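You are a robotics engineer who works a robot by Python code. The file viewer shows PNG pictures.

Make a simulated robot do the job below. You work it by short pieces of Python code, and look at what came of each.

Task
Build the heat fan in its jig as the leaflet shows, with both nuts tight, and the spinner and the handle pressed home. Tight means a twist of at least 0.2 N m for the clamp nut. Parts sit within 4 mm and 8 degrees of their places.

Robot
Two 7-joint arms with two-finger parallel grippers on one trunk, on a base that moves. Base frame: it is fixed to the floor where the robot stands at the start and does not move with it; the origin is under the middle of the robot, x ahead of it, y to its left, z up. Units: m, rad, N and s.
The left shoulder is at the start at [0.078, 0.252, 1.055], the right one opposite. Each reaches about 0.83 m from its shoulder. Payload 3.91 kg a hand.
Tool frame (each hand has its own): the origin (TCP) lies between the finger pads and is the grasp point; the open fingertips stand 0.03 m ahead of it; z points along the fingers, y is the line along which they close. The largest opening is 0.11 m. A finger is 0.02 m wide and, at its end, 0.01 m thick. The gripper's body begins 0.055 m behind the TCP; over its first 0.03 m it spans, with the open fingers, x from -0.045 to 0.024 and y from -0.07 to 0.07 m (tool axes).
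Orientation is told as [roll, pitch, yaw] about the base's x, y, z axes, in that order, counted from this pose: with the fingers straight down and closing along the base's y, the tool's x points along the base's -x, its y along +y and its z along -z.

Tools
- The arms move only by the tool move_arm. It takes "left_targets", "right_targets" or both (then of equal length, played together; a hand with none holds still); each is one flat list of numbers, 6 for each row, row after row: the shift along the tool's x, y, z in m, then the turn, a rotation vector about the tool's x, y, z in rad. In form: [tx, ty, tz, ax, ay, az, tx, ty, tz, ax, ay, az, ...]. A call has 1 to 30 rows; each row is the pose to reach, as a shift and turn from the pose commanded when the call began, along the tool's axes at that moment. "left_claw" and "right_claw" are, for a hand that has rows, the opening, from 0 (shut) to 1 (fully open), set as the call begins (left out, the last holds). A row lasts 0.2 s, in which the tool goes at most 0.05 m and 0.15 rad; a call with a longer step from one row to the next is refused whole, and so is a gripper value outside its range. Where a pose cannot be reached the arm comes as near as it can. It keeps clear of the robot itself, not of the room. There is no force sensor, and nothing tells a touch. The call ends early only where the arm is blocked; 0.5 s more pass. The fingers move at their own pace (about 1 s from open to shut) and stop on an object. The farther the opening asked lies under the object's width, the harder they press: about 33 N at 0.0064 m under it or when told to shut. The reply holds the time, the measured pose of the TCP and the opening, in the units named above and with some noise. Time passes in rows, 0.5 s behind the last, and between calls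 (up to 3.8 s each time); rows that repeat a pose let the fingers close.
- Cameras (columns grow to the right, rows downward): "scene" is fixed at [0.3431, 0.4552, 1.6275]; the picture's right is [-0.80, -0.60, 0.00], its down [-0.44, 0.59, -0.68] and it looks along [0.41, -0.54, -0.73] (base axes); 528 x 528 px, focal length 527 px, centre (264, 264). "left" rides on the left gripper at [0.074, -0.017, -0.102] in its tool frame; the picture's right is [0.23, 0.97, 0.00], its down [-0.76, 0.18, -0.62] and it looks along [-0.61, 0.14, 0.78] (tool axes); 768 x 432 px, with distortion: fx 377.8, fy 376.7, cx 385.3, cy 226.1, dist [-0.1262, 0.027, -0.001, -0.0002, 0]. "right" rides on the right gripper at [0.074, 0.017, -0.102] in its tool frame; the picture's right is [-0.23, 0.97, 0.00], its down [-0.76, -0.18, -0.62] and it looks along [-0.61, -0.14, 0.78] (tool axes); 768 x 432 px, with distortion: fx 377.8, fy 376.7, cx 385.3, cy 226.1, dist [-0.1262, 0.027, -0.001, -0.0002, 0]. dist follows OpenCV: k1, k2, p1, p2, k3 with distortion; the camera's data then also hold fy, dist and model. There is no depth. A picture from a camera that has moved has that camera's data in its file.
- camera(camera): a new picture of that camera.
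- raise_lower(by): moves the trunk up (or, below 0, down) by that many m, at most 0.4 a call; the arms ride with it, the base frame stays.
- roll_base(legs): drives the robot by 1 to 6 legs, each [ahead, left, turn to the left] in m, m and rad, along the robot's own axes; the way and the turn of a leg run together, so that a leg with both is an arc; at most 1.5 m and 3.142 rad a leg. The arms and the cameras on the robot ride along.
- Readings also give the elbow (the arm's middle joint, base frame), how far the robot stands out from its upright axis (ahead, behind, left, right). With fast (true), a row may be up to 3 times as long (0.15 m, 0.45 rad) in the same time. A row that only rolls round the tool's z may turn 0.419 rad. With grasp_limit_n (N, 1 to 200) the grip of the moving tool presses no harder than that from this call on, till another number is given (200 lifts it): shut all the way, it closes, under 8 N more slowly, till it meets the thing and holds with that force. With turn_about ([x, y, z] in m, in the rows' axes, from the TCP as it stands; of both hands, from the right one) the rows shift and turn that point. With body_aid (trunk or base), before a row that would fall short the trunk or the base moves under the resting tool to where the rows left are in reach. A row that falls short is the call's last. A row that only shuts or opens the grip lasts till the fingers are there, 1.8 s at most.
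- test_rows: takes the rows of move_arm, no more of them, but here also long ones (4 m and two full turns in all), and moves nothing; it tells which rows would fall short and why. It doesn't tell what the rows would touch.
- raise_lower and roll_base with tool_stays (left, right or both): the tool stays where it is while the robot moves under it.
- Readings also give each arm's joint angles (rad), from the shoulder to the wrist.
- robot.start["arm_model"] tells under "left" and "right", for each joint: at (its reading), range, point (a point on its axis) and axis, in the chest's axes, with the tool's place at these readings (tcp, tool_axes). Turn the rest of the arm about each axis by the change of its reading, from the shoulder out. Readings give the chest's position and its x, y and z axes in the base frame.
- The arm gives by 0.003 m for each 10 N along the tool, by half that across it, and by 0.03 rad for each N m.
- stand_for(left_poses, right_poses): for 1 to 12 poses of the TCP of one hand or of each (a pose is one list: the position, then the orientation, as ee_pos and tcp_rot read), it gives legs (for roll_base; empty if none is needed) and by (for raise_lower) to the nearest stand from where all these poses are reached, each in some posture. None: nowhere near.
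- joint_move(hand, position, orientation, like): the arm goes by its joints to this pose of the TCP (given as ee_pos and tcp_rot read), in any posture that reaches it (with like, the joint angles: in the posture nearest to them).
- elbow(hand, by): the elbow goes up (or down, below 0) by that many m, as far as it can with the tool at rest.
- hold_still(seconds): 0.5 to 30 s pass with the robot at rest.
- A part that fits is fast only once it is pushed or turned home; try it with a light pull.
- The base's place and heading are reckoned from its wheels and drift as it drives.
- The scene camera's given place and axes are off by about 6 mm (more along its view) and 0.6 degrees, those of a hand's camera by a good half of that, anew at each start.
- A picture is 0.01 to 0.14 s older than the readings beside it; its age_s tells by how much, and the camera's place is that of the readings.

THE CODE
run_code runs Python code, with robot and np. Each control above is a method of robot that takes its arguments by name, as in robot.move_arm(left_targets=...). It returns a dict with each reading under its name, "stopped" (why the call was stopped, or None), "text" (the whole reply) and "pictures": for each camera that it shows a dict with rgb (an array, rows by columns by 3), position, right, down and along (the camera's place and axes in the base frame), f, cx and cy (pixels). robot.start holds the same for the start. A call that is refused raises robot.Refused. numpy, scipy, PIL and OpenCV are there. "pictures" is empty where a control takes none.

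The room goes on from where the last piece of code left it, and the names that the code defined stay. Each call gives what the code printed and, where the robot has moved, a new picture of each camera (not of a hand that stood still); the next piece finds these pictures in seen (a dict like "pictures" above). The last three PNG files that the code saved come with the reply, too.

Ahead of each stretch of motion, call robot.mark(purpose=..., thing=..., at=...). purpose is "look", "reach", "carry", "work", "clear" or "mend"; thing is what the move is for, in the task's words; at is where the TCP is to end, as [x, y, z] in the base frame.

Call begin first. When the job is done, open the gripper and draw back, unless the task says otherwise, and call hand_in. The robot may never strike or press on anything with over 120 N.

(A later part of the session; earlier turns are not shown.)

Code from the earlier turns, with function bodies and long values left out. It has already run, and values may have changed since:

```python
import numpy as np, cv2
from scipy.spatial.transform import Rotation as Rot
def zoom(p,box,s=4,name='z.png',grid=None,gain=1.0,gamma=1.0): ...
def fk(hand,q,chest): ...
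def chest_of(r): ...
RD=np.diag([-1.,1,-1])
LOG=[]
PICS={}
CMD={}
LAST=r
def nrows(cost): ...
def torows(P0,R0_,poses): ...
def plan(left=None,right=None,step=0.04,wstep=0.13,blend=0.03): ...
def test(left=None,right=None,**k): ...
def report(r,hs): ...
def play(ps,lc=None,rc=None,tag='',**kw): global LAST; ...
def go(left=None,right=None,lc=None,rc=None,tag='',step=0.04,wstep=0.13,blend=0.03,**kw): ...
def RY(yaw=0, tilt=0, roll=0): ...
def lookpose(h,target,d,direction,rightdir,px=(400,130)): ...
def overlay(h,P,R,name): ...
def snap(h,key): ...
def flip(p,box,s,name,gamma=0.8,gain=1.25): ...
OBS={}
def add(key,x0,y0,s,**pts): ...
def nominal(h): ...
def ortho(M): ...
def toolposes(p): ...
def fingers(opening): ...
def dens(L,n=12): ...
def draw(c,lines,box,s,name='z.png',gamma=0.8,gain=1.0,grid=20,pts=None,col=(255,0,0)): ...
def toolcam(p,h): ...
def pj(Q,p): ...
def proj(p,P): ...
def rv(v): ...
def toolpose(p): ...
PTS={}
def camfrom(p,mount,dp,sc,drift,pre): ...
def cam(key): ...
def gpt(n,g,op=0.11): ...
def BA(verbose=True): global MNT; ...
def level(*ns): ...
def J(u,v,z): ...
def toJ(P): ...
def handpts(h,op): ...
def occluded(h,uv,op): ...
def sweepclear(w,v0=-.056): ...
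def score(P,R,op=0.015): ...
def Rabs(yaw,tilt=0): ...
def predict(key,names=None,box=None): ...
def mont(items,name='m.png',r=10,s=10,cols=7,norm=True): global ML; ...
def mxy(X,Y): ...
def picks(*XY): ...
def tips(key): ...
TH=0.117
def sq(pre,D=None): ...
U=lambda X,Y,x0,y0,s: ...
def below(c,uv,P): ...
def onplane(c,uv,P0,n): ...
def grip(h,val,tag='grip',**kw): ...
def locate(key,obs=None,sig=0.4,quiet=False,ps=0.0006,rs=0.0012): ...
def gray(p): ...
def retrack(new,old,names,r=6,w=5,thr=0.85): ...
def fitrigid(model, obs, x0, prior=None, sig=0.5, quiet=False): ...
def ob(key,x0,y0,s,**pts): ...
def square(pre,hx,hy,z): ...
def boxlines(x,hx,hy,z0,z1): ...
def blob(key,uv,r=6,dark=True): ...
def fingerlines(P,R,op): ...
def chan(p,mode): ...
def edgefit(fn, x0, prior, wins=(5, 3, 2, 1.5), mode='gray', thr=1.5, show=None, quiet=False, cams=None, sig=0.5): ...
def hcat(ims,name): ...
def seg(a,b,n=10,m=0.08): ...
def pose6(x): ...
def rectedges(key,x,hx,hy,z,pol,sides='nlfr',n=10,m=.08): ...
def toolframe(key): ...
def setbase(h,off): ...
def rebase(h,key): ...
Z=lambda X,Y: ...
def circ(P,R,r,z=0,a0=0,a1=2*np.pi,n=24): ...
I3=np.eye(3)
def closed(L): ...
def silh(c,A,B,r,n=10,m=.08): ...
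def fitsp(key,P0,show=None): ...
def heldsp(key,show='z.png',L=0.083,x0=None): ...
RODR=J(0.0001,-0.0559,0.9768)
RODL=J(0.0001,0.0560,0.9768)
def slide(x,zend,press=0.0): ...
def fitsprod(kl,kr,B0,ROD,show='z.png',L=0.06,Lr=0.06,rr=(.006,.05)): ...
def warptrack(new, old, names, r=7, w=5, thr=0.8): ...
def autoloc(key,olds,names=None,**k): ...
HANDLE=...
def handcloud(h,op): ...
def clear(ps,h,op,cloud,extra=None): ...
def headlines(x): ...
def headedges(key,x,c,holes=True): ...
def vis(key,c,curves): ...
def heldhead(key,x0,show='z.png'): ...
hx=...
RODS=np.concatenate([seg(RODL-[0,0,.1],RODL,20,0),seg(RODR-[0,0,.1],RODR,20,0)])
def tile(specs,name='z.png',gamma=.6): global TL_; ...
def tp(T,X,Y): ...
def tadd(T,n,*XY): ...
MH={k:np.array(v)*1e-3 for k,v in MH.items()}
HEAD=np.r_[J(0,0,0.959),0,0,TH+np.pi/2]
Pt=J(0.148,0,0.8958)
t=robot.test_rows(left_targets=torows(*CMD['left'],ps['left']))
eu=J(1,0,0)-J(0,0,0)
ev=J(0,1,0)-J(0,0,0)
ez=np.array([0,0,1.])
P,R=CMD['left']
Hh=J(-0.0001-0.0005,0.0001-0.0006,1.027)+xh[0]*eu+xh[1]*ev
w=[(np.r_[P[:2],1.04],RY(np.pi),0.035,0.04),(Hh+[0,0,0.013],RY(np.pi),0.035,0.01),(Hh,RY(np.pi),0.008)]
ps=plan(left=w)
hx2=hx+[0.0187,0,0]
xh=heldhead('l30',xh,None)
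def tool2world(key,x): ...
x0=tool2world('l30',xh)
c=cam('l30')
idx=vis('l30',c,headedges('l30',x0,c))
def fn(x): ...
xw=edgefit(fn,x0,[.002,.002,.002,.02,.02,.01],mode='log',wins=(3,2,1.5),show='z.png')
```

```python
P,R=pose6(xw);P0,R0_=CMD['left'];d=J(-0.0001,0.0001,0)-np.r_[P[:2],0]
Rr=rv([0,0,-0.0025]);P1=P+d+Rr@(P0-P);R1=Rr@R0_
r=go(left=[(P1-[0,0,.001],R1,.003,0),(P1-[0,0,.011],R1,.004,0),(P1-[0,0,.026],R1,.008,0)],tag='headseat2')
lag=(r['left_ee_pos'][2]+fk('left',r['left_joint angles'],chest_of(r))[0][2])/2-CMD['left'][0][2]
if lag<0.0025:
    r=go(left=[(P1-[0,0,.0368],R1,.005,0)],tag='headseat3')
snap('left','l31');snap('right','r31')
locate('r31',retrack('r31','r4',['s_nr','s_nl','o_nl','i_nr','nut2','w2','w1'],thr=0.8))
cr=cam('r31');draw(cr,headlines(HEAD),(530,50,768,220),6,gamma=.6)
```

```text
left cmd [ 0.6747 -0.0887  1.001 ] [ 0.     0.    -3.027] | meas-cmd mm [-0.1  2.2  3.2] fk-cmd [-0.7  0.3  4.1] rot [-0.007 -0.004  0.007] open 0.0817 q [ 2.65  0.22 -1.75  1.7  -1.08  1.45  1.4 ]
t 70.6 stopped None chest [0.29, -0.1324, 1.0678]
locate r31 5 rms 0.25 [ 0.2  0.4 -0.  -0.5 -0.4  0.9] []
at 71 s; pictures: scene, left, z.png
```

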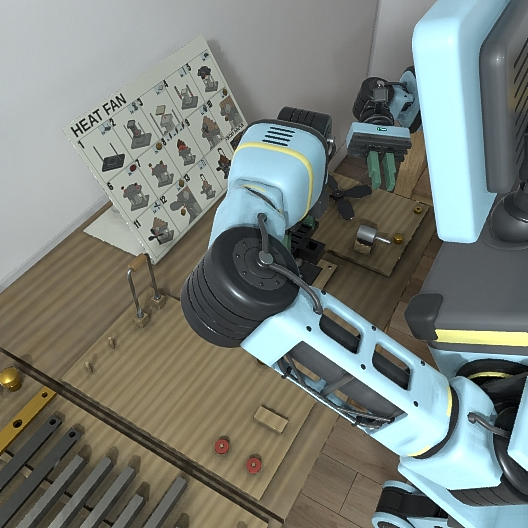

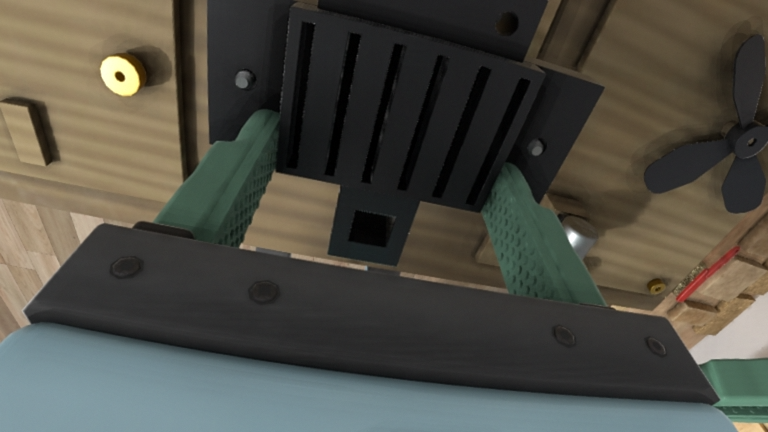

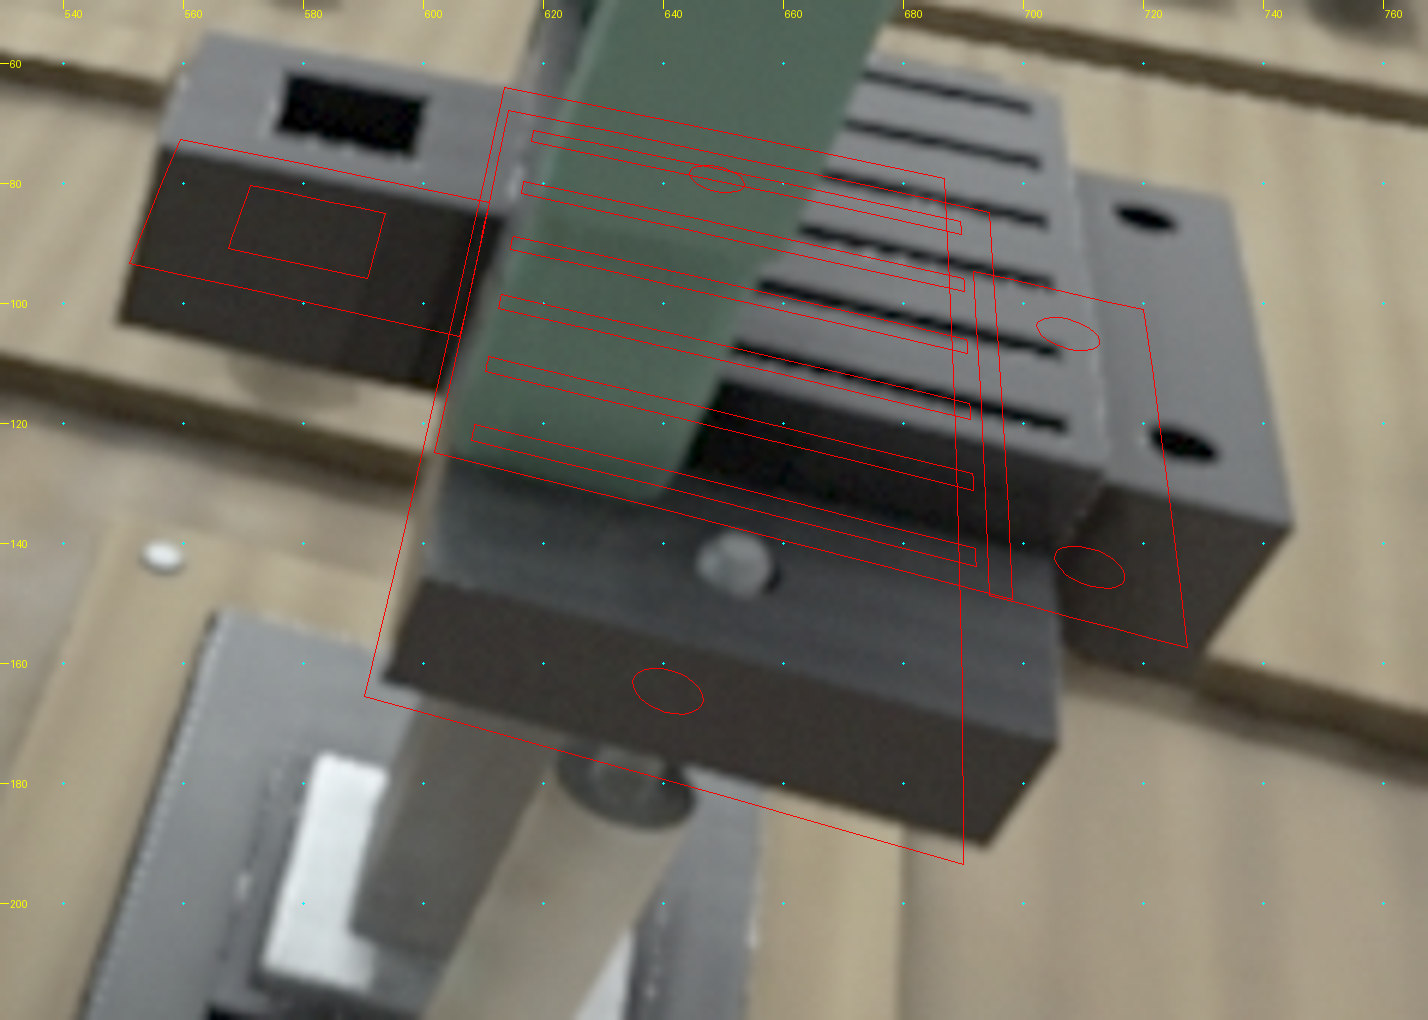

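```python
print([x for x in LOG if x[0]=='headseat'][0][1]['text'][:300]);print(LAST['text'])
autoloc('l31',['l24','l30','l16','l6'],['s_fr','o_fr','i_fr','nut2','nut1','fan','collar','s_fl','o_fl'])
xh=heldhead('l31',xh,None);x0=tool2world('l31',xh);print(toJ(x0[:3])*1e3,x0[3:]-[0,0,TH+np.pi/2])
c=cam('l31');P,R=pose6(x0)
ls=[closed(circ(P+R@MH[n],R,.0035)) for n in('hr_n','hr_f')]+[closed(circ(Rd,I3,.0021)) for Rd in(RODL,RODR)]
a=draw(c,ls,(223,58,263,98),12,None,gamma=.5);b=draw(c,ls,(517,127,557,167),12,None,gamma=.5);cc=draw(cam('r31'),ls,(632,122,672,162),12,None,gamma=.5)
hcat([a,b,cc],'z.png')
cr=cam('r22');draw(cr,[closed(circ(Rd*[1,1,0]+[0,0,.9465],I3,.0074)) for Rd in(RODL,RODR)],(590,40,700,200),6,'z2.png',gamma=.7)
```

```text
time_s: 60.0
left_ee_pos: [0.6928, -0.0859, 1.0078]
left_tcp_rot: [0.003, 0.014, -3.027]
left_opening: 0.0814
left_joint angles: [2.658, 0.208, -1.766, 1.627, -1.08, 1.471, 1.339]
left_elbow: [0.5636, 0.1941, 1.2107]
right_ee_pos: [0.6246, -0.2928, 1.0202]
right_tcp_rot: [0.591, 1.324, -0.34]
right_
time_s: 70.6
left_ee_pos: [0.6746, -0.0865, 1.0042]
left_tcp_rot: [0.007, 0.003, -3.02]
left_opening: 0.0817
left_joint angles: [2.653, 0.223, -1.754, 1.696, -1.077, 1.452, 1.396]
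left_elbow: [0.5585, 0.1987, 1.2165]
right_ee_pos: [0.6261, -0.2923, 1.0204]
right_tcp_rot: [0.59, 1.324, -0.342]
right_opening: 0.0151
right_joint angles: [1.873, 1.197, -1.244, 1.979, -0.295, 1.342, -1.548]
right_elbow: [0.5204, -0.6611, 1.0293]
left joints allow a turn about the tool's z of: [4.538, -1.745]
trunk travel left (down, up): [-0.321, 0.193]
robot x, y, heading: [0.2314, -0.139, 0.12]
stands out: [0.548, 0.313, 0.357, 0.624]
chest position: [0.29, -0.1324, 1.0678]
chest axes: [[0.837, 0.101, -0.5378], [-0.1201, 0.9928, -0.0005], [0.5339, 0.065, 0.8431]]
l31 ['nut2', 'fan', 'collar']
locate l31 3 rms 0.12 [ 0.2 -0.1  0.5 -0.6  0.   0.1] []
edgefit n 105 of 134 med|e| 0.41 out 21
[  -18.9598    -0.0517   -31.4062     6.602      2.7114 -1573.7069]
[  0.4426  -0.1474 974.0086] [ 0.005   0.0114 -0.0007]
at 71 s; pictures: z.png, z2.png
```

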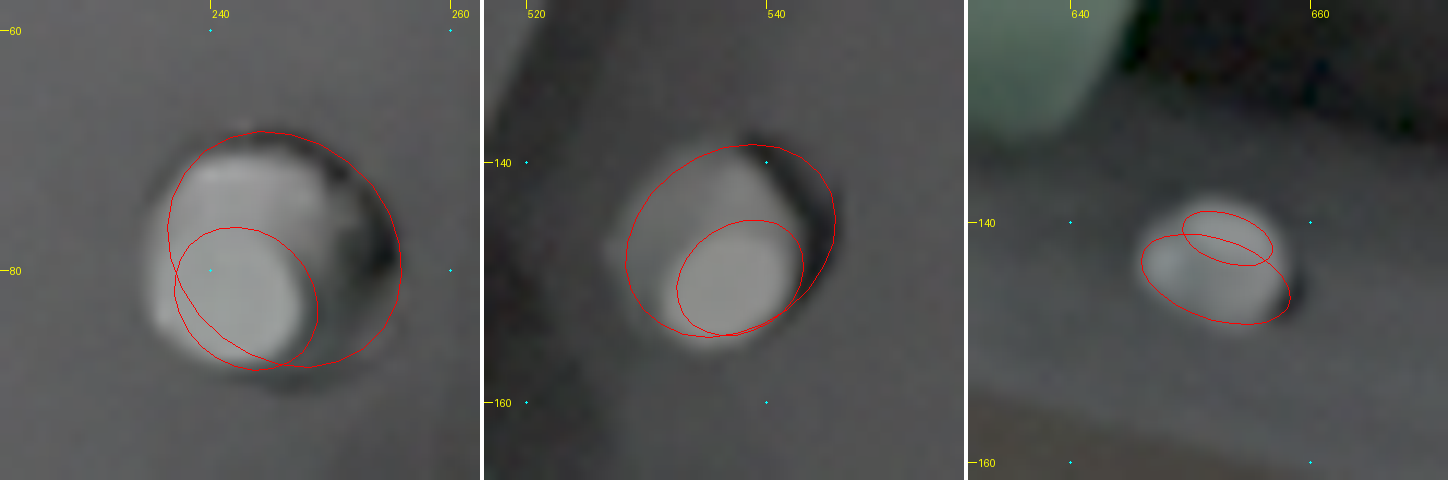

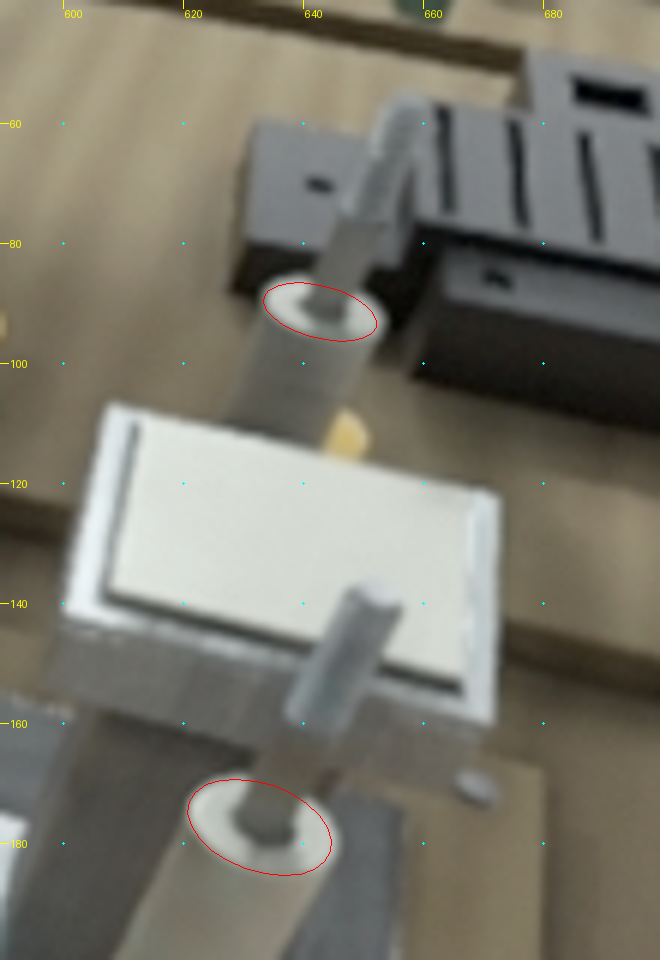

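```python
c21=cam('l21');v=c21['position']-RODL;v[2]=0;v/=np.linalg.norm(v)
print('thread end',below(c21,U(228,524,330,60,4),RODL+0.003*v))
c17=cam('l17');v=c17['position']-RODR;v[2]=0;v/=np.linalg.norm(v)
print('thread end',below(c17,U(300,668,330,60,5),RODR+0.003*v),'head bottom',x0[2]-0.0126)
robot.mark(purpose='mend',thing='head',at=J(-0.0188,0,0.991).tolist())
P,R=CMD['left']
r=go(left=[(P+[0,0,0.0046],R)],step=0.005,tag='headunload')
snap('left','l32');snap('right','r32')
locate('r32',retrack('r32','r4',['s_nr','s_nl','o_nl','i_nr','nut2','w2','w1'],thr=0.8))
autoloc('l32',['l24','l30','l16','l6'],['s_fr','o_fr','i_fr','nut2','nut1','fan','collar','s_fl','o_fl'])
xh=heldhead('l32',xh,None);x0=tool2world('l32',xh);print(toJ(x0[:3])*1e3,x0[3:]-[0,0,TH+np.pi/2])
def holeview(kl,kr,x0,name='z.png',draw_=True):
    c=cam(kl);P,R=pose6(x0)
    ls=[closed(circ(P+R@MH[n],R,.0035)) for n in('hr_n','hr_f')]+[closed(circ(Rd,I3,.0021)) for Rd in(RODL,RODR)]
    row=lambda ls:[draw(c,ls,(228,62,262,96),14,None,gamma=.8,gain=2.5),draw(c,ls,(520,130,554,164),14,None,gamma=.8,gain=2.5),draw(cam(kr),ls,(636,126,670,160),14,None,gamma=.8,gain=2)]
    hcat(row(ls),name);hcat(row([]),'z2.png')
holeview('l32','r32',x0)
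```

```text
thread end 0.9615300661984052
thread end 0.9611343088158407 head bottom 0.9614085754075734
left cmd [ 0.6747 -0.0887  1.0056] [ 0.     0.    -3.027] | meas-cmd mm [ 0.2  2.  -0.9] fk-cmd [-1.4  0.4  1.3] rot [-0.002  0.005  0.005] open 0.0816 q [ 2.66  0.22 -1.75  1.69 -1.07  1.46  1.4 ]
t 71.0 stopped None chest [0.2895, -0.1329, 1.068]
locate r32 5 rms 0.35 [ 0.7  0.3 -0.2 -0.6 -0.5  0. ] []
l32 ['nut2', 'fan', 'collar']
locate l32 3 rms 0.2 [ 0.7 -0.1 -0.2 -1.  -0.1 -0.9] []
edgefit n 105 of 134 med|e| 0.4 out 18
[  -18.982     -0.0554   -31.308      5.2298     3.5429 -1573.0319]
[  0.695   -0.5756 974.5695] [ 0.01    0.0067 -0.0006]
at 71 s; pictures: scene, z.png, z2.png
```

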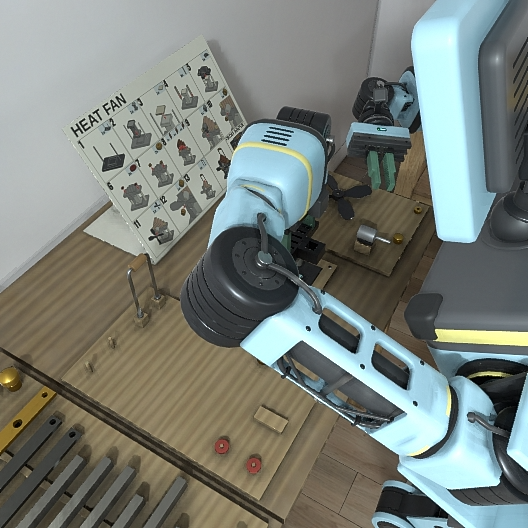

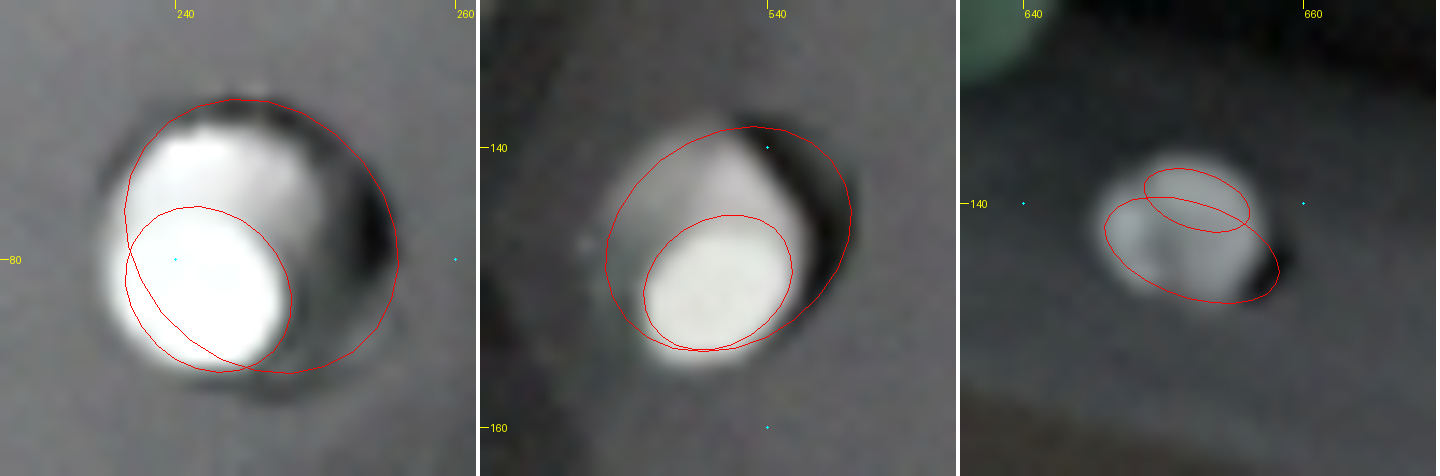

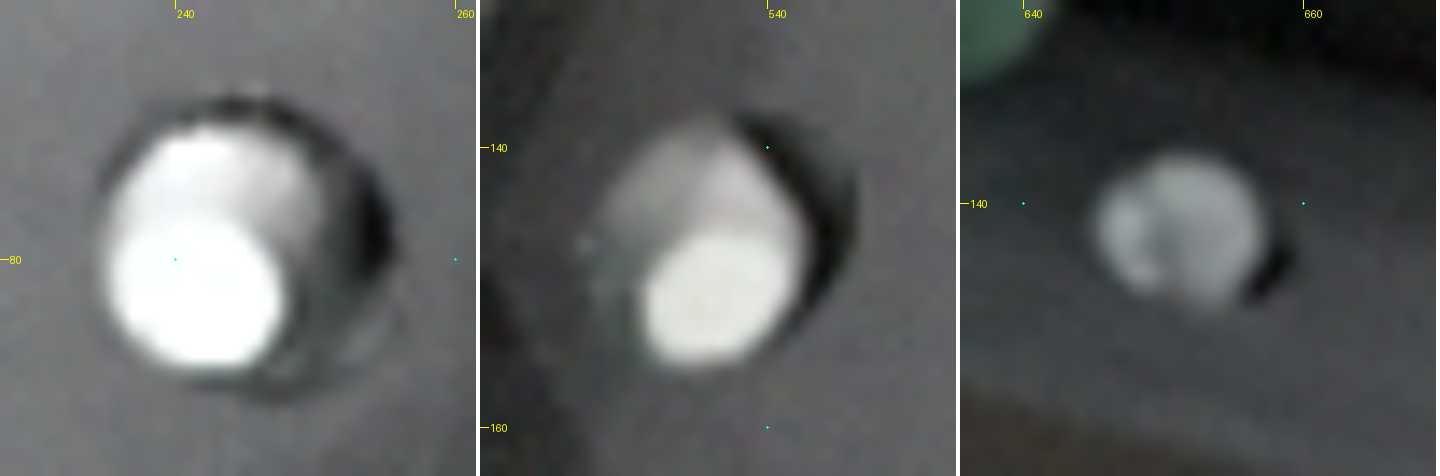

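```python
P,R=CMD['left'];d=-0.00105*eu+0.00085*ev
Rr=rv(np.cross(pose6(x0)[1][:,2],ez)*0.5);Pc=x0[:3];P1=Pc+d+Rr@(P-Pc);R1=Rr@R
r=play({'left':[(P1,R1),(P1-0.0012*ez,R1),(P1-0.003*ez,R1)]},tag='headcentre')
def headstate(n):
    kl,kr='l%d'%n,'r%d'%n;snap('left',kl);snap('right',kr)
    locate(kr,retrack(kr,'r4',['s_nr','s_nl','o_nl','i_nr','nut2','w2','w1'],thr=0.8),quiet=True)
    autoloc(kl,['l24','l30','l16','l6'],['s_fr','o_fr','i_fr','nut2','nut1','fan','collar','s_fl','o_fl'])
    x=tool2world(kl,heldhead(kl,xh,None));print('head',toJ(x[:3])*1e3,x[3:]-[0,0,TH+np.pi/2]);holeview(kl,kr,x);return x
x0=headstate(33)
```

```text
left cmd [ 0.6734 -0.0881  1.0025] [-0.003  0.005 -3.027] | meas-cmd mm [-0.   0.4  1.4] fk-cmd [-1.5 -0.8  1. ] rot [-0.007 -0.001  0.004] open 0.0816 q [ 2.66  0.22 -1.76  1.71 -1.08  1.45  1.4 ]
t 71.9 stopped None chest [0.2896, -0.133, 1.068]
l33 ['nut2', 'fan', 'collar']
locate l33 3 rms 0.17 [ 0.8  0.  -0.7 -0.2 -0.   0.1] []
edgefit n 99 of 134 med|e| 0.39 out 19
[  -18.9315    -0.0593   -31.3394     2.8794    -0.9695 -1572.298 ]
head [ -0.3965  -0.6382 971.83  ] [-0.0023  0.0021 -0.0006]
at 72 s; pictures: scene, left, z.png, z2.png
```

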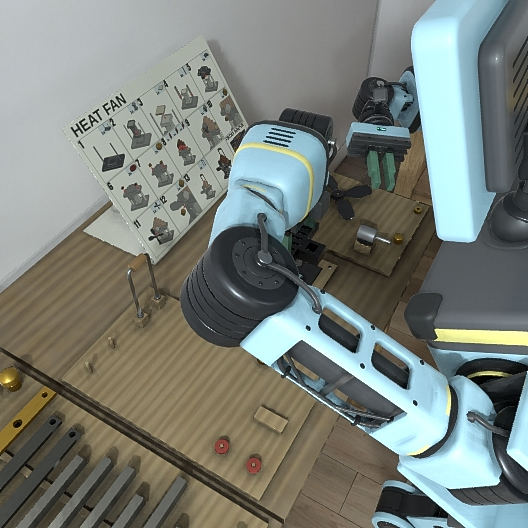

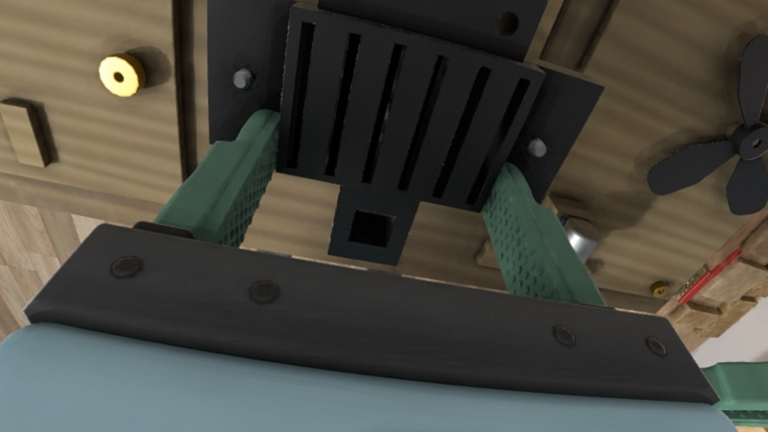

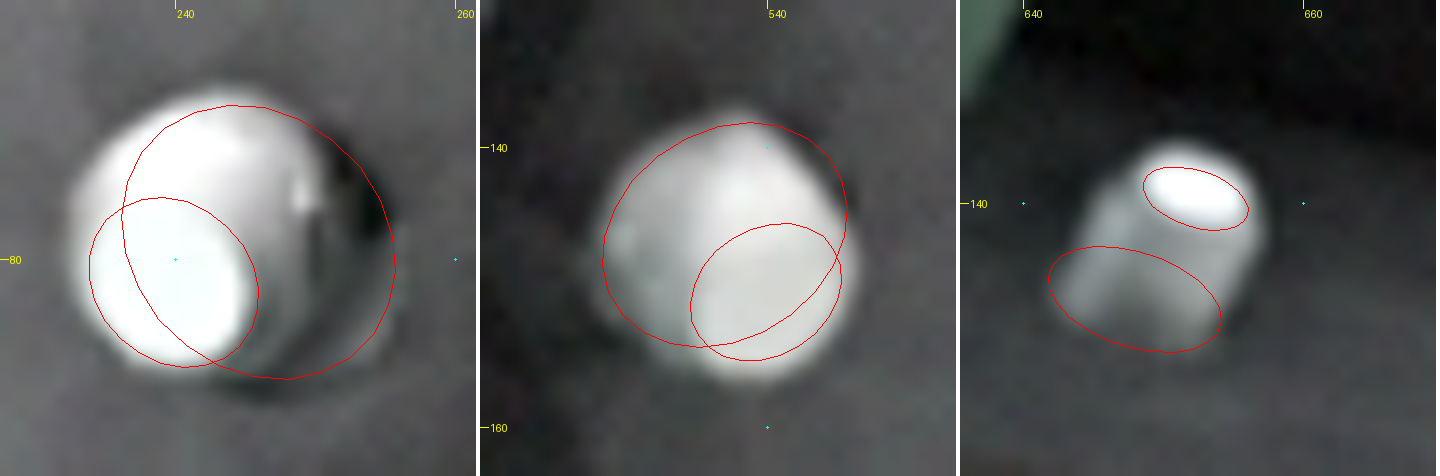

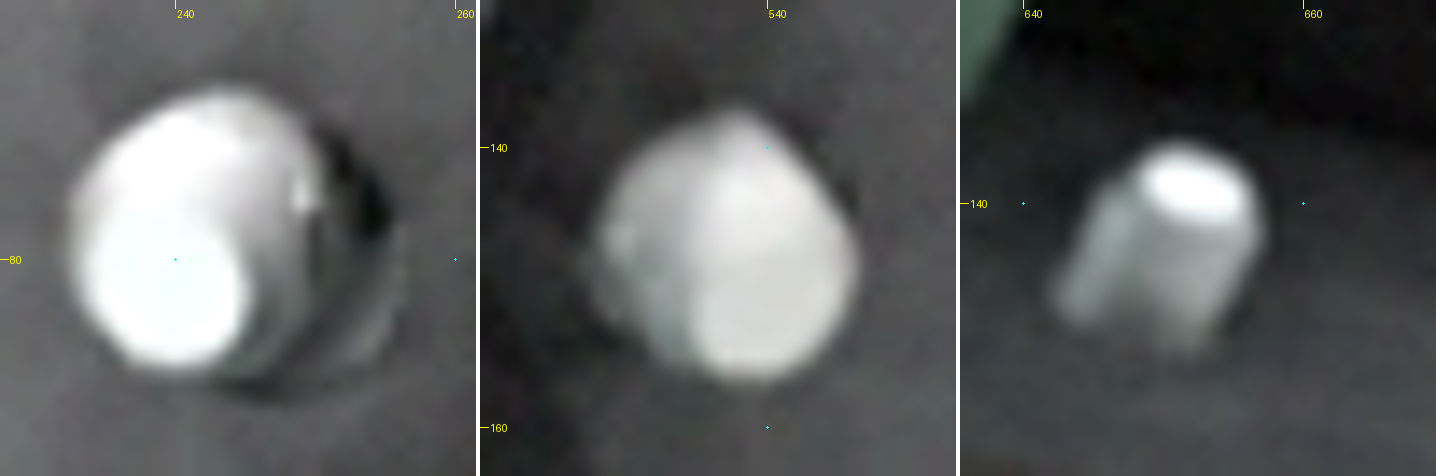

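```python
robot.mark(purpose='carry',thing='head',at=J(-0.0188,0,0.990).tolist())
P,R=CMD['left']
r=go(left=[(P+0.0003*ev-0.0130*ez,R)],step=0.005,tag='headseat4')
snap('left','l34');snap('right','r34')
locate('r34',retrack('r34','r4',['s_nr','s_nl','o_nl','i_nr','nut2','w2','w1'],thr=0.8))
cr=cam('r34');draw(cr,headlines(HEAD),(530,50,768,220),6,gamma=.6)
```

```text
left cmd [ 0.6734 -0.0878  0.9895] [-0.003  0.005 -3.027] | meas-cmd mm [0.3 0.6 1. ] fk-cmd [-1.6 -0.3  1.9] rot [-0.003 -0.003  0.002] open 0.0816 q [ 2.64  0.22 -1.77  1.72 -1.11  1.43  1.42]
t 72.8 stopped None chest [0.2892, -0.133, 1.0681]
locate r34 5 rms 0.29 [ 0.6  0.2 -0.2 -0.5 -0.4 -1.4] []
at 73 s; pictures: scene, left, z.png
```

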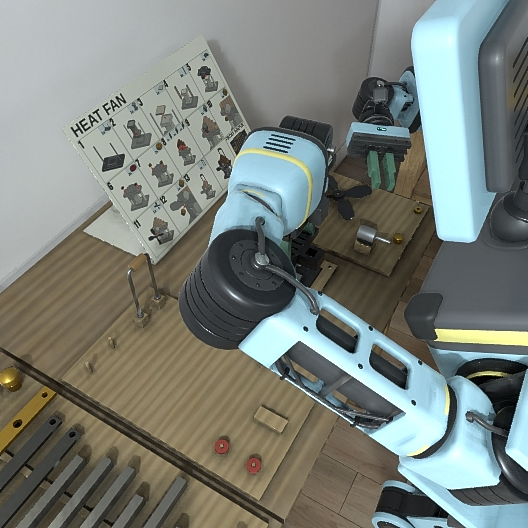

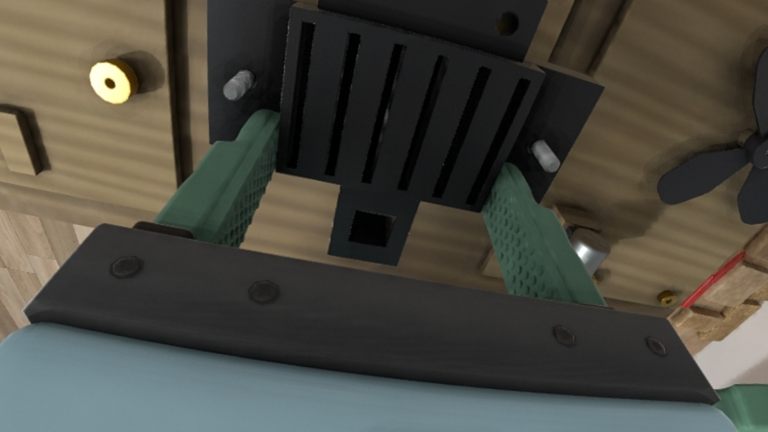

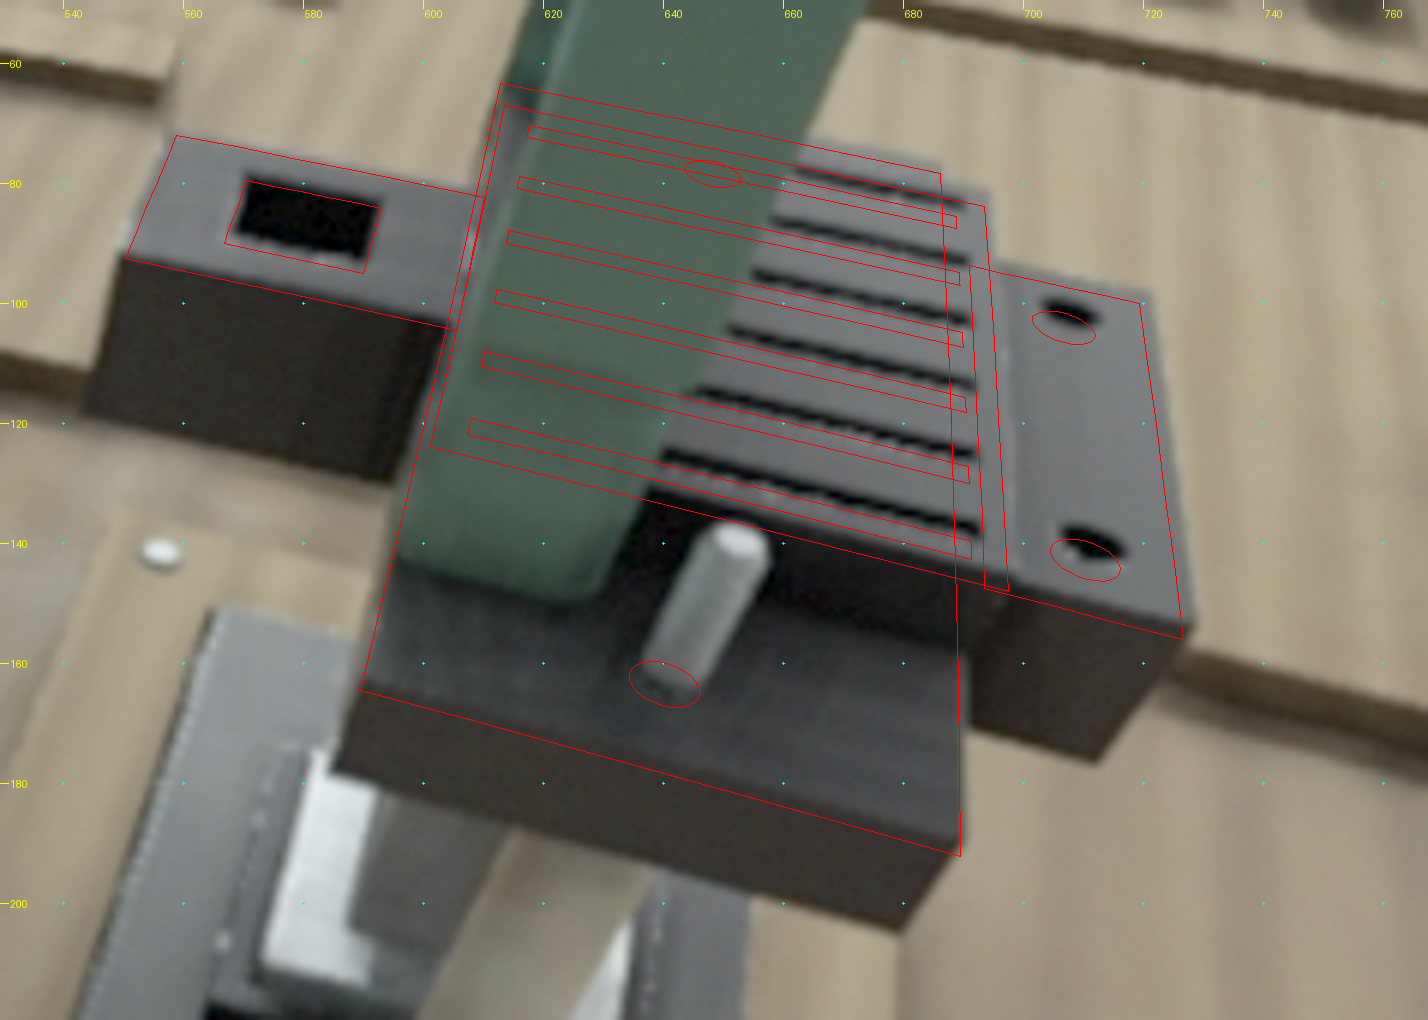

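```python
robot.mark(purpose='clear',thing='head',at=J(-0.019,0,1.025).tolist())
r=grip('left',0.83)
P,R=CMD['left']
r=go(left=[(P+0.034*ez,R)],step=0.02,tag='up')
snap('left','l35');snap('right','r35')
W1=PTS['w1'].copy();W2=PTS['w2'].copy()
robot.mark(purpose='reach',thing='washer',at=[W1[0],W1[1],0.896])
setbase('left',np.array([0.3,0.5,-0.7,0,0,0])*1e-3)
R90=RY(np.pi/2)
w=[(J(-0.04,0.16,1.03),RY(np.pi*0.75),0.04,0.06),(W1+[0,0,0.075],R90,0.035,0.015),(W1+[0,0,0.048],R90,0.02)]
ps=plan(left=w,wstep=0.145);print([(toJ(P)*1e3).round().tolist() for P,R in ps['left']])
t=robot.test_rows(left_targets=torows(*CMD['left'],ps['left']));print(t['text'])
r=play(ps,lc=0.30,tag='w1pre')
snap('left','l36');snap('right','r36')
locate('r36',retrack('r36','r4',['s_nr','s_nl','o_nl','i_nr','nut2','w2','rodR'],thr=0.8))
cr=cam('r36')
def headr(key,x):
    P,R=pose6(x);W=lambda p:P+R@(np.array(p)*1e-3)
    o=[(key,circ(W(p),R,.0035,n=14)[::-1],-1) for p in([-24,-39,6.3],[24,-39,6.3])]
    o+=[(key,seg(W(a),W(b),8),0) for a,b in(([-70,-28,0],[-70,28,0]),([-70,-28,-12.6],[-70,28,-12.6]),([-16,30,10.2],[-16,65,10.2]),([-34,-48,6.3],[-34,-30,6.3]),([-16,66,10],[-16,66,-12]),([-34,-48.3,6],[-34,-48.3,-12]),([-40.9,8,10.7],[-40.9,28,10.7]))]
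    return o
idx=vis('l35',cam('l35'),headedges('l35',HEAD,cam('l35'),False))
autoloc('l35',['l24','l30','l16','l6'],['s_fr','o_fr','i_fr','nut2','nut1','fan','collar','s_fl','o_fl'])
HEAD=edgefit(lambda x:headr('r36',x)+[headedges('l35',x,None,False)[i] for i in idx],HEAD+[0,0,.0007,0,0,0],[.001,.001,.002,.01,.01,.005],mode='log',wins=(3,2,1.5),show='z.png');print(toJ(HEAD[:3])*1e3,HEAD[3:]-[0,0,TH+np.pi/2])
hcat([zoom(PICS['l36'],(340,90,440,190),7,None,grid=20,gamma=.8),zoom(PICS['r4'],(525,20,595,55),10,None,grid=20,gamma=.8)],'z2.png')
```

```text
left cmd [ 0.6734 -0.0878  0.9895] [-0.003  0.005 -3.027] | meas-cmd mm [-0.1  0.6  0.7] fk-cmd [-2.   0.1  1. ] rot [-0.003 -0.003  0.002] open 0.0918 q [ 2.64  0.22 -1.77  1.73 -1.11  1.43  1.42]
t 73.8 stopped None chest [0.2892, -0.133, 1.0681]
left cmd [ 0.6734 -0.0878  1.0235] [-0.003  0.005 -3.027] | meas-cmd mm [-1.2  1.6  1.6] fk-cmd [-2.   0.6  1.4] rot [-0.005 -0.006  0.002] open 0.0915 q [ 2.68  0.23 -1.73  1.68 -1.06  1.49  1.39]
t 74.6 stopped None chest [0.2893, -0.133, 1.068]
[[-23.0, 18.0, 1024.0], [-26.0, 47.0, 1026.0], [-30.0, 77.0, 1027.0], [-33.0, 107.0, 1028.0], [-37.0, 136.0, 1026.0], [-42.0, 167.0, 1021.0], [-47.0, 197.0, 1011.0], [-53.0, 228.0, 997.0], [-59.0, 259.0, 981.0], [-65.0, 290.0, 966.0], [-71.0, 321.0, 951.0], [-73.0, 330.0, 930.0], [-73.0, 330.0, 920.0]]
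every row is in reach
left cmd [0.5822 0.2342 0.9199] [0.    0.    1.688] | meas-cmd mm [-1.6  0.7 -0.3] fk-cmd [-1.1  1.3 -1. ] rot [-0.005 -0.003  0.001] open 0.0332 q [ 2.37  1.3  -1.67  2.26 -1.44  1.63 -0.62]
t 77.6 stopped None chest [0.2897, -0.1322, 1.0711]
locate r36 6 rms 0.26 [ 0.4  0.  -0.6  0.3 -0.3 -0.6] []
l35 ['nut2', 'fan', 'collar']
locate l35 3 rms 0.2 [ 0.7 -0.  -0.6 -0.1 -0.1  0.2] []
edgefit n 156 of 176 med|e| 0.37 out 13
[ -0.4651  -0.1675 959.7376] [-0.0002  0.0041  0.006 ]
at 78 s; pictures: scene, left, z.png, z2.png
```

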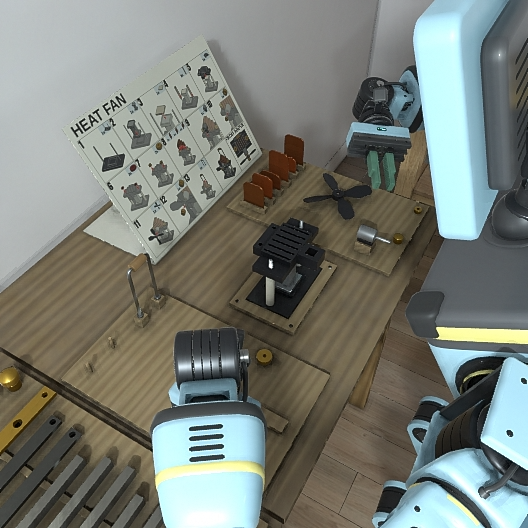

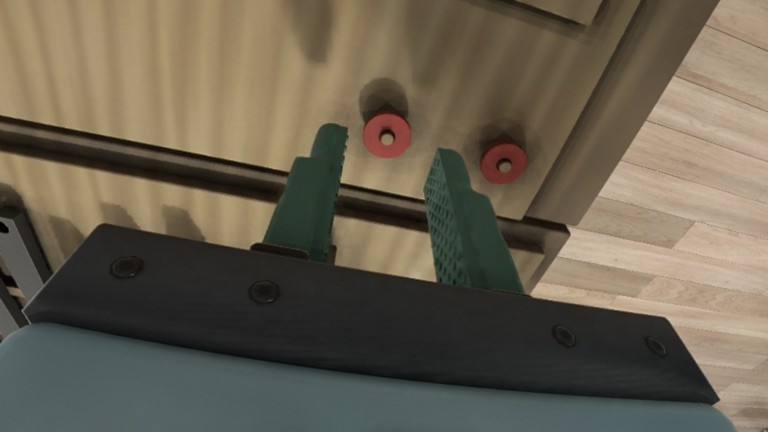

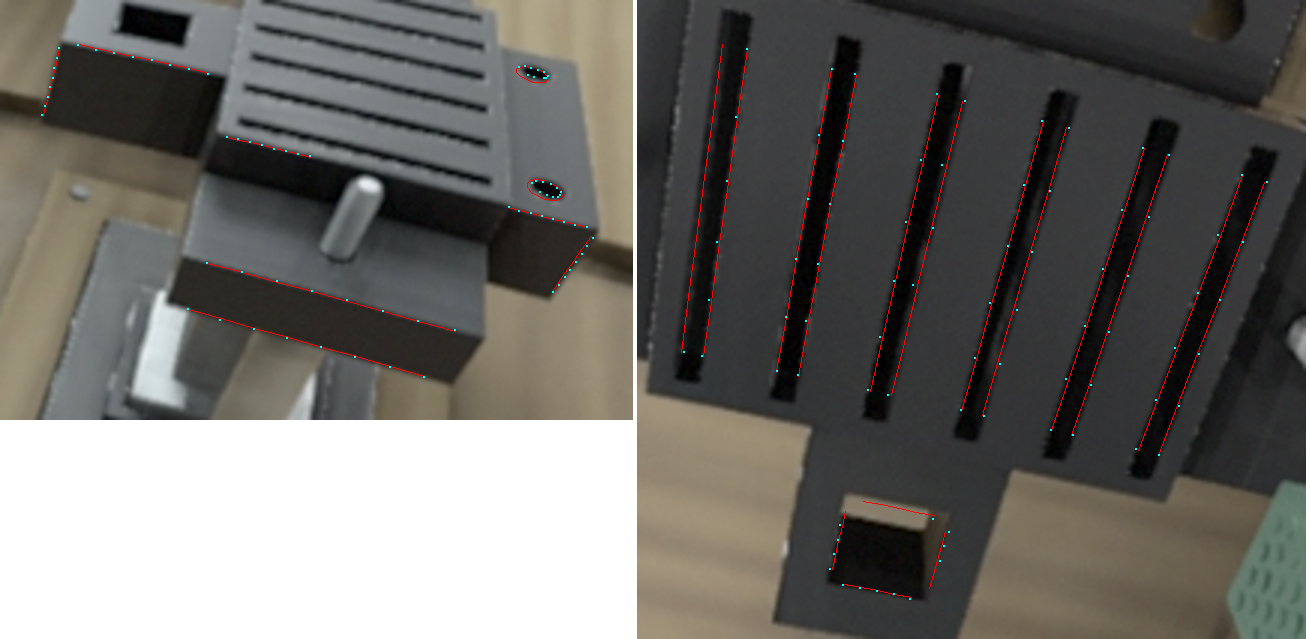

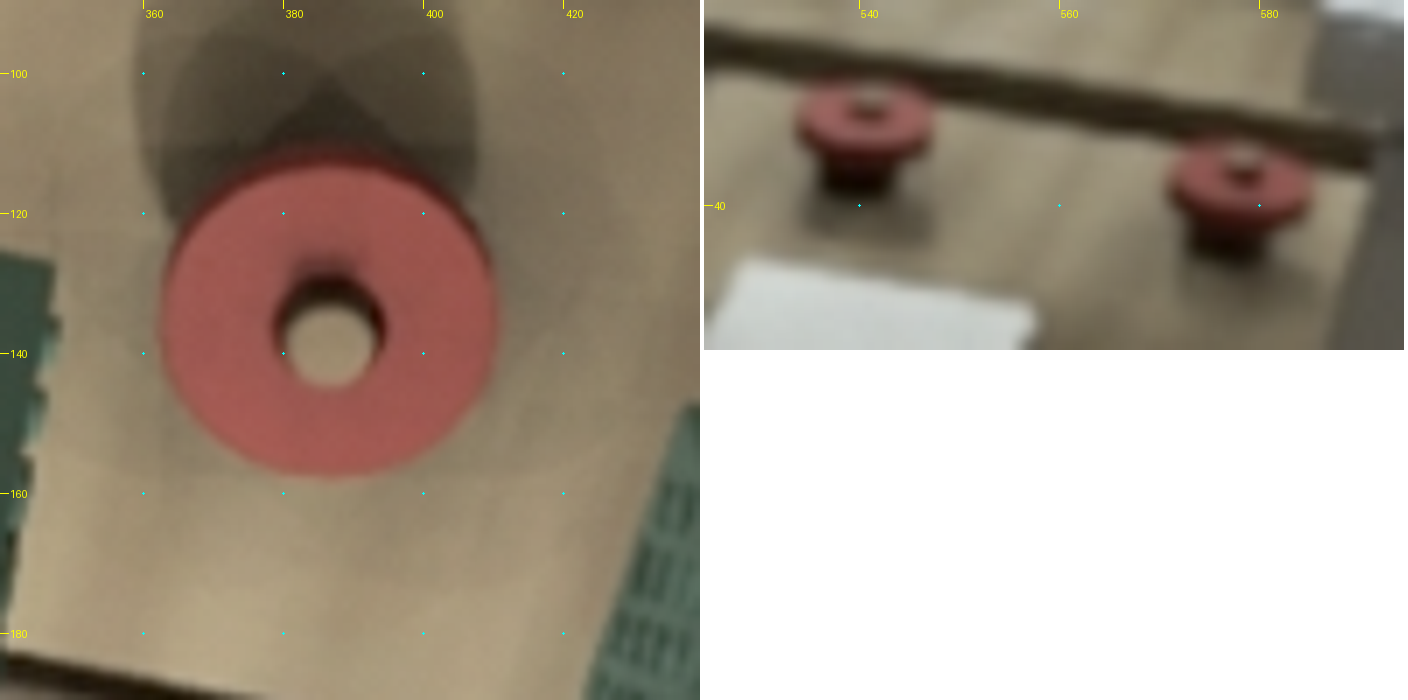

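```python
OBS['l36']={'w1':np.array(U(330,347,340,90,7)),'w2':np.array([505.0,166.3])}
mont([('l36',OBS['l36']['w2'],'w2')]);
def disc(key,c,T,r,h,mode='rgb',R=I3,far=True,near=True,top=True):
    v=R.T@(c['position']-T);a=np.arctan2(v[1],v[0]);o=[]
    if far:o+=[(key,circ(T,R,r,0,a+1.75,a+2*np.pi-1.75,16),0,mode)]
    if near:o+=[(key,circ(T,R,r,-h,a-1.1,a+1.1,10),0,mode)]
    if top:o+=[(key,circ(T,R,r,0,a-0.9,a+0.9,10),0,'rgb')]
    return o
locate('l36')
for k in('l9','l10','l5'): autoloc(k,['l8','l4'],['w1','w2','s_nl','nut2','s_fl'],quiet=True)
cs={k:cam(k) for k in('l36','l8','l9','l4','l5','r4')}
def fn(x):
    A=np.r_[x[0:2],x[4]];B=np.r_[x[2:4],x[4]];o=[]
    for k in('l36','l4','l5'):o+=disc(k,cs[k],A,x[5],x[6],'red',top=k=='l36')
    for k in('l36','l8','l9'):o+=disc(k,cs[k],B,x[5],x[6],'red',top=k=='l9')
    return o
xw_=edgefit(fn,[*W1[:2],*W2[:2],0.8690,.0108,.003],[.001]*4+[.002,.001,.001],wins=(4,3,2,1.2),show='z.png');print(xw_,W1,W2)
```

```text
locate l36 2 rms 0.59 [ 0.6 -0.1 -0.9 -0.   0.  -0.6] []
l9 ['w2', 's_nl']
l10 ['w2', 's_nl']
l5 ['nut2', 'w1', 's_nl', 's_fl']
edgefit n 175 of 176 med|e| 0.24 out 3
[0.5823 0.2344 0.5277 0.2284 0.8695 0.0104 0.0034] [0.5822 0.2342 0.8719] [0.5277 0.2285 0.8719]
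at 78 s; pictures: m.png
```

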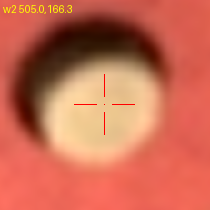

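```python
W1=np.r_[xw_[0:2],0.8695];W2=np.r_[xw_[2:4],0.8695]
def heldwasher(key,x0,show='z.png',zs=.002,r=.0104,rh=.0035,h=.0033,hole=True):
    c=toolframe(key)
    def fn(x):
        R=Rot.from_euler('xyz',[x[3],x[4],0]).as_matrix();T=x[:3]
        o=[(key,circ(T,R,r,0,-0.9,0.9,14),0,'red'),(key,circ(T,R,r,-h,np.pi-0.9,np.pi+0.9,14),0,'red'),(key,circ(T,R,r,0,np.pi-0.8,np.pi+0.8,10),0,'rgb')]
        if hole:o+=[(key,circ(T,R,rh,0,n=16),0,'red')]
        else:o+=[(key,circ(T,R,r,0,s*1.0,s*1.9,8),0,'red') for s in(-1,1)]
        return o
    x=edgefit(fn,x0,[.002,.002,zs,.01,.01],wins=(5,3,2,1.2),show=show,cams={key:c});print('washer in tool',x[:3]*1e3,x[3:]);return x
rebase('left','l36')
r=go(left=[(W1+[0,0,0.0270],R90)],step=0.013,tag='w1down')
snap('left','l37');x=heldwasher('l37',[0,0,-.027,0,0],hole=False)
c=cam('l37');print('by readings',RD@c['R'].T@(W1-c['P'])*1e3)
```

```text
rebase [-0.6  1.  -1.5 -5.4 -2.3  0.1] total [-0.3  1.5 -2.2 -5.4 -2.3  0.1]
left cmd [0.5823 0.2344 0.8965] [0.    0.    1.688] | meas-cmd mm [0.3 0.1 0.8] fk-cmd [-0.1  0.3  1.5] rot [0.002 0.002 0.001] open 0.0332 q [ 2.33  1.29 -1.69  2.26 -1.48  1.59 -0.61]
t 78.4 stopped None chest [0.2896, -0.1322, 1.0711]
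edgefit n 54 of 54 med|e| 0.14 out 1
washer in tool [  0.1779   0.4218 -28.1124] [0.0018 0.0055]
by readings [  0.0258   0.2721 -28.6544]
at 78 s; pictures: scene, left, z.png
```

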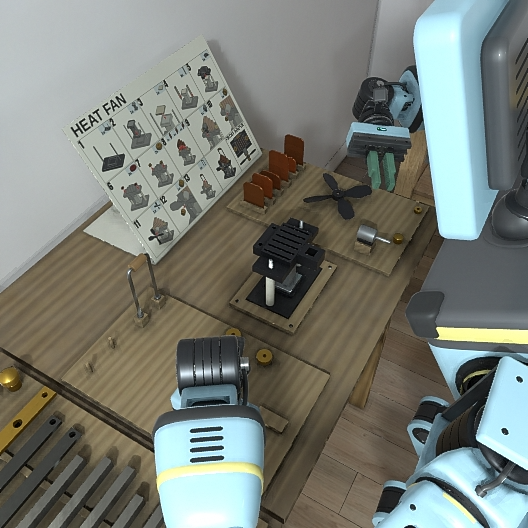

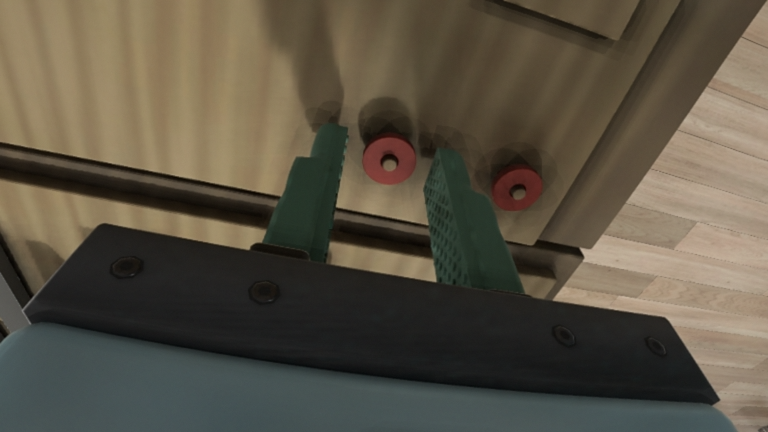

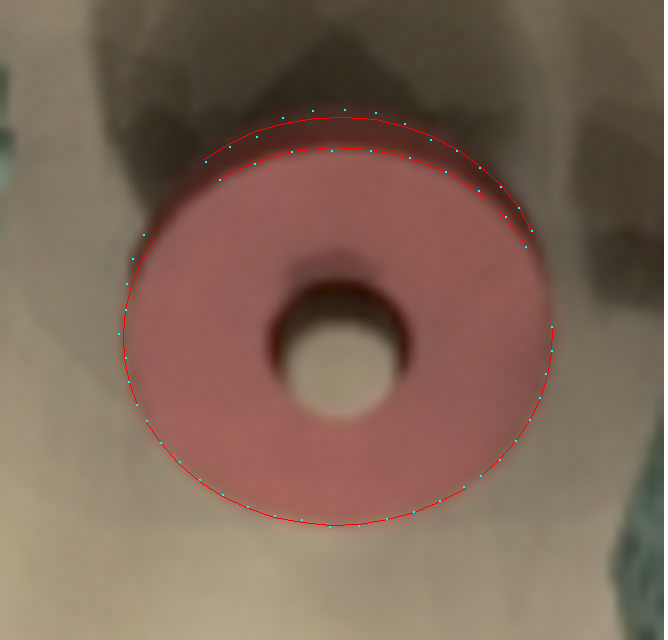

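```python
P,R=CMD['left']
r=go(left=[(P-0.0013*ez,R)],tag='w1adj')
r=grip('left',0.0)
snap('left','l38');xwa=heldwasher('l38',[0,0,-.027,0,0],hole=False,show=None)
RODR=PTS['rodR'].copy();RODL=PTS['rodL'].copy()
robot.mark(purpose='carry',thing='washer',at=[RODR[0],RODR[1],0.99])
setbase('left',np.array([0.2,0.6,0,-2,-1,1])*1e-3);P,R=CMD['left']
Hw=RODR+[0,0,0.004+0.0033]-R90@RD@xwa[:3]
w=[(P+0.05*ez,R,0.025,0.03),(J(-0.03,0.15,1.028),R90,0.045,0.05),(Hw+0.016*ez,R90,0.04,0.014),(Hw,R90,0.01)]
ps=plan(left=w);print([(toJ(P)*1e3).round().tolist() for P,R in ps['left']])
r=play(ps,tag='w1hover')
snap('left','l39');snap('right','r39')
xwa=heldwasher('l39',xwa,show=None)
locate('r39',retrack('r39','r4',['s_nr','s_nl','o_nl','i_nr','w2','rodR','nut2'],thr=0.8))
def washview(kl,kr,xwa,ROD,name='z.png'):
    x=tool2world(kl,np.r_[xwa,0]);print('washer J',toJ(x[:3])*1e3,'rod',toJ(ROD)*1e3)
    ls=[closed(circ(x[:3],I3,r_)) for r_ in(.0104,.0035)]+[closed(circ(ROD,I3,.0021))]
    u=proj(cam(kr),ROD)[0].astype(int)
    hcat([draw(cam(kl),ls+silh(cam(kl),ROD-.017*ez,ROD,.003),(345,110,435,200),8,None,gamma=.7),draw(cam(kr),ls,(u[0]-35,u[1]-40,u[0]+35,u[1]+30),9,None,gamma=.7)],name)
washview('l39','r39',xwa,RODR)
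```

```text
left cmd [0.5823 0.2344 0.8952] [0.    0.    1.688] | meas-cmd mm [ 0.9 -1.9  1.7] fk-cmd [ 0.8 -0.5  1.9] rot [0.002 0.002 0.001] open 0.0332 q [ 2.33  1.29 -1.69  2.26 -1.49  1.59 -0.61]
t 78.9 stopped None chest [0.2897, -0.1323, 1.0711]
left cmd [0.5823 0.2344 0.8952] [0.    0.    1.688] | meas-cmd mm [ 0.8 -1.9  1.7] fk-cmd [ 0.7 -0.5  1.9] rot [0.002 0.002 0.001] open 0.0195 q [ 2.33  1.29 -1.69  2.26 -1.49  1.59 -0.61]
t 79.5 stopped None chest [0.2896, -0.1323, 1.0711]
edgefit n 48 of 54 med|e| 0.24 out 2
washer in tool [  1.4164  -0.2233 -27.7166] [-0.0053  0.0015]
[[-72.0, 329.0, 912.0], [-72.0, 326.0, 938.0], [-65.0, 298.0, 961.0], [-56.0, 259.0, 979.0], [-47.0, 221.0, 996.0], [-38.0, 182.0, 1013.0], [-30.0, 142.0, 1024.0], [-23.0, 104.0, 1028.0], [-18.0, 65.0, 1028.0], [-12.0, 27.0, 1028.0], [-7.0, -11.0, 1028.0], [-2.0, -49.0, 1028.0], [-0.0, -57.0, 1017.0], [-0.0, -57.0, 1012.0]]
left cmd [ 0.6994 -0.1419  1.012 ] [0.    0.    1.688] | meas-cmd mm [-0.7 -0.1 -2.6] fk-cmd [-0.7 -0.  -1.6] rot [0.002 0.002 0.001] open 0.0195 q [ 2.51  0.05 -1.6   1.46 -1.2   1.6  -0.16]
t 82.9 stopped None chest [0.2902, -0.1322, 1.0705]
edgefit n 45 of 54 med|e| 0.36 out 5
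washer in tool [ -0.3914  -0.3515 -26.2102] [-0.0008 -0.2487]
locate r39 4 rms 0.27 [ 0.3 -0.  -0.3 -0.4 -0.2 -0.6] []
washer J [ -0.5132 -57.1663 983.4329] rod [ -0.153  -55.8464 976.9337]
at 83 s; pictures: scene, left, z.png
```

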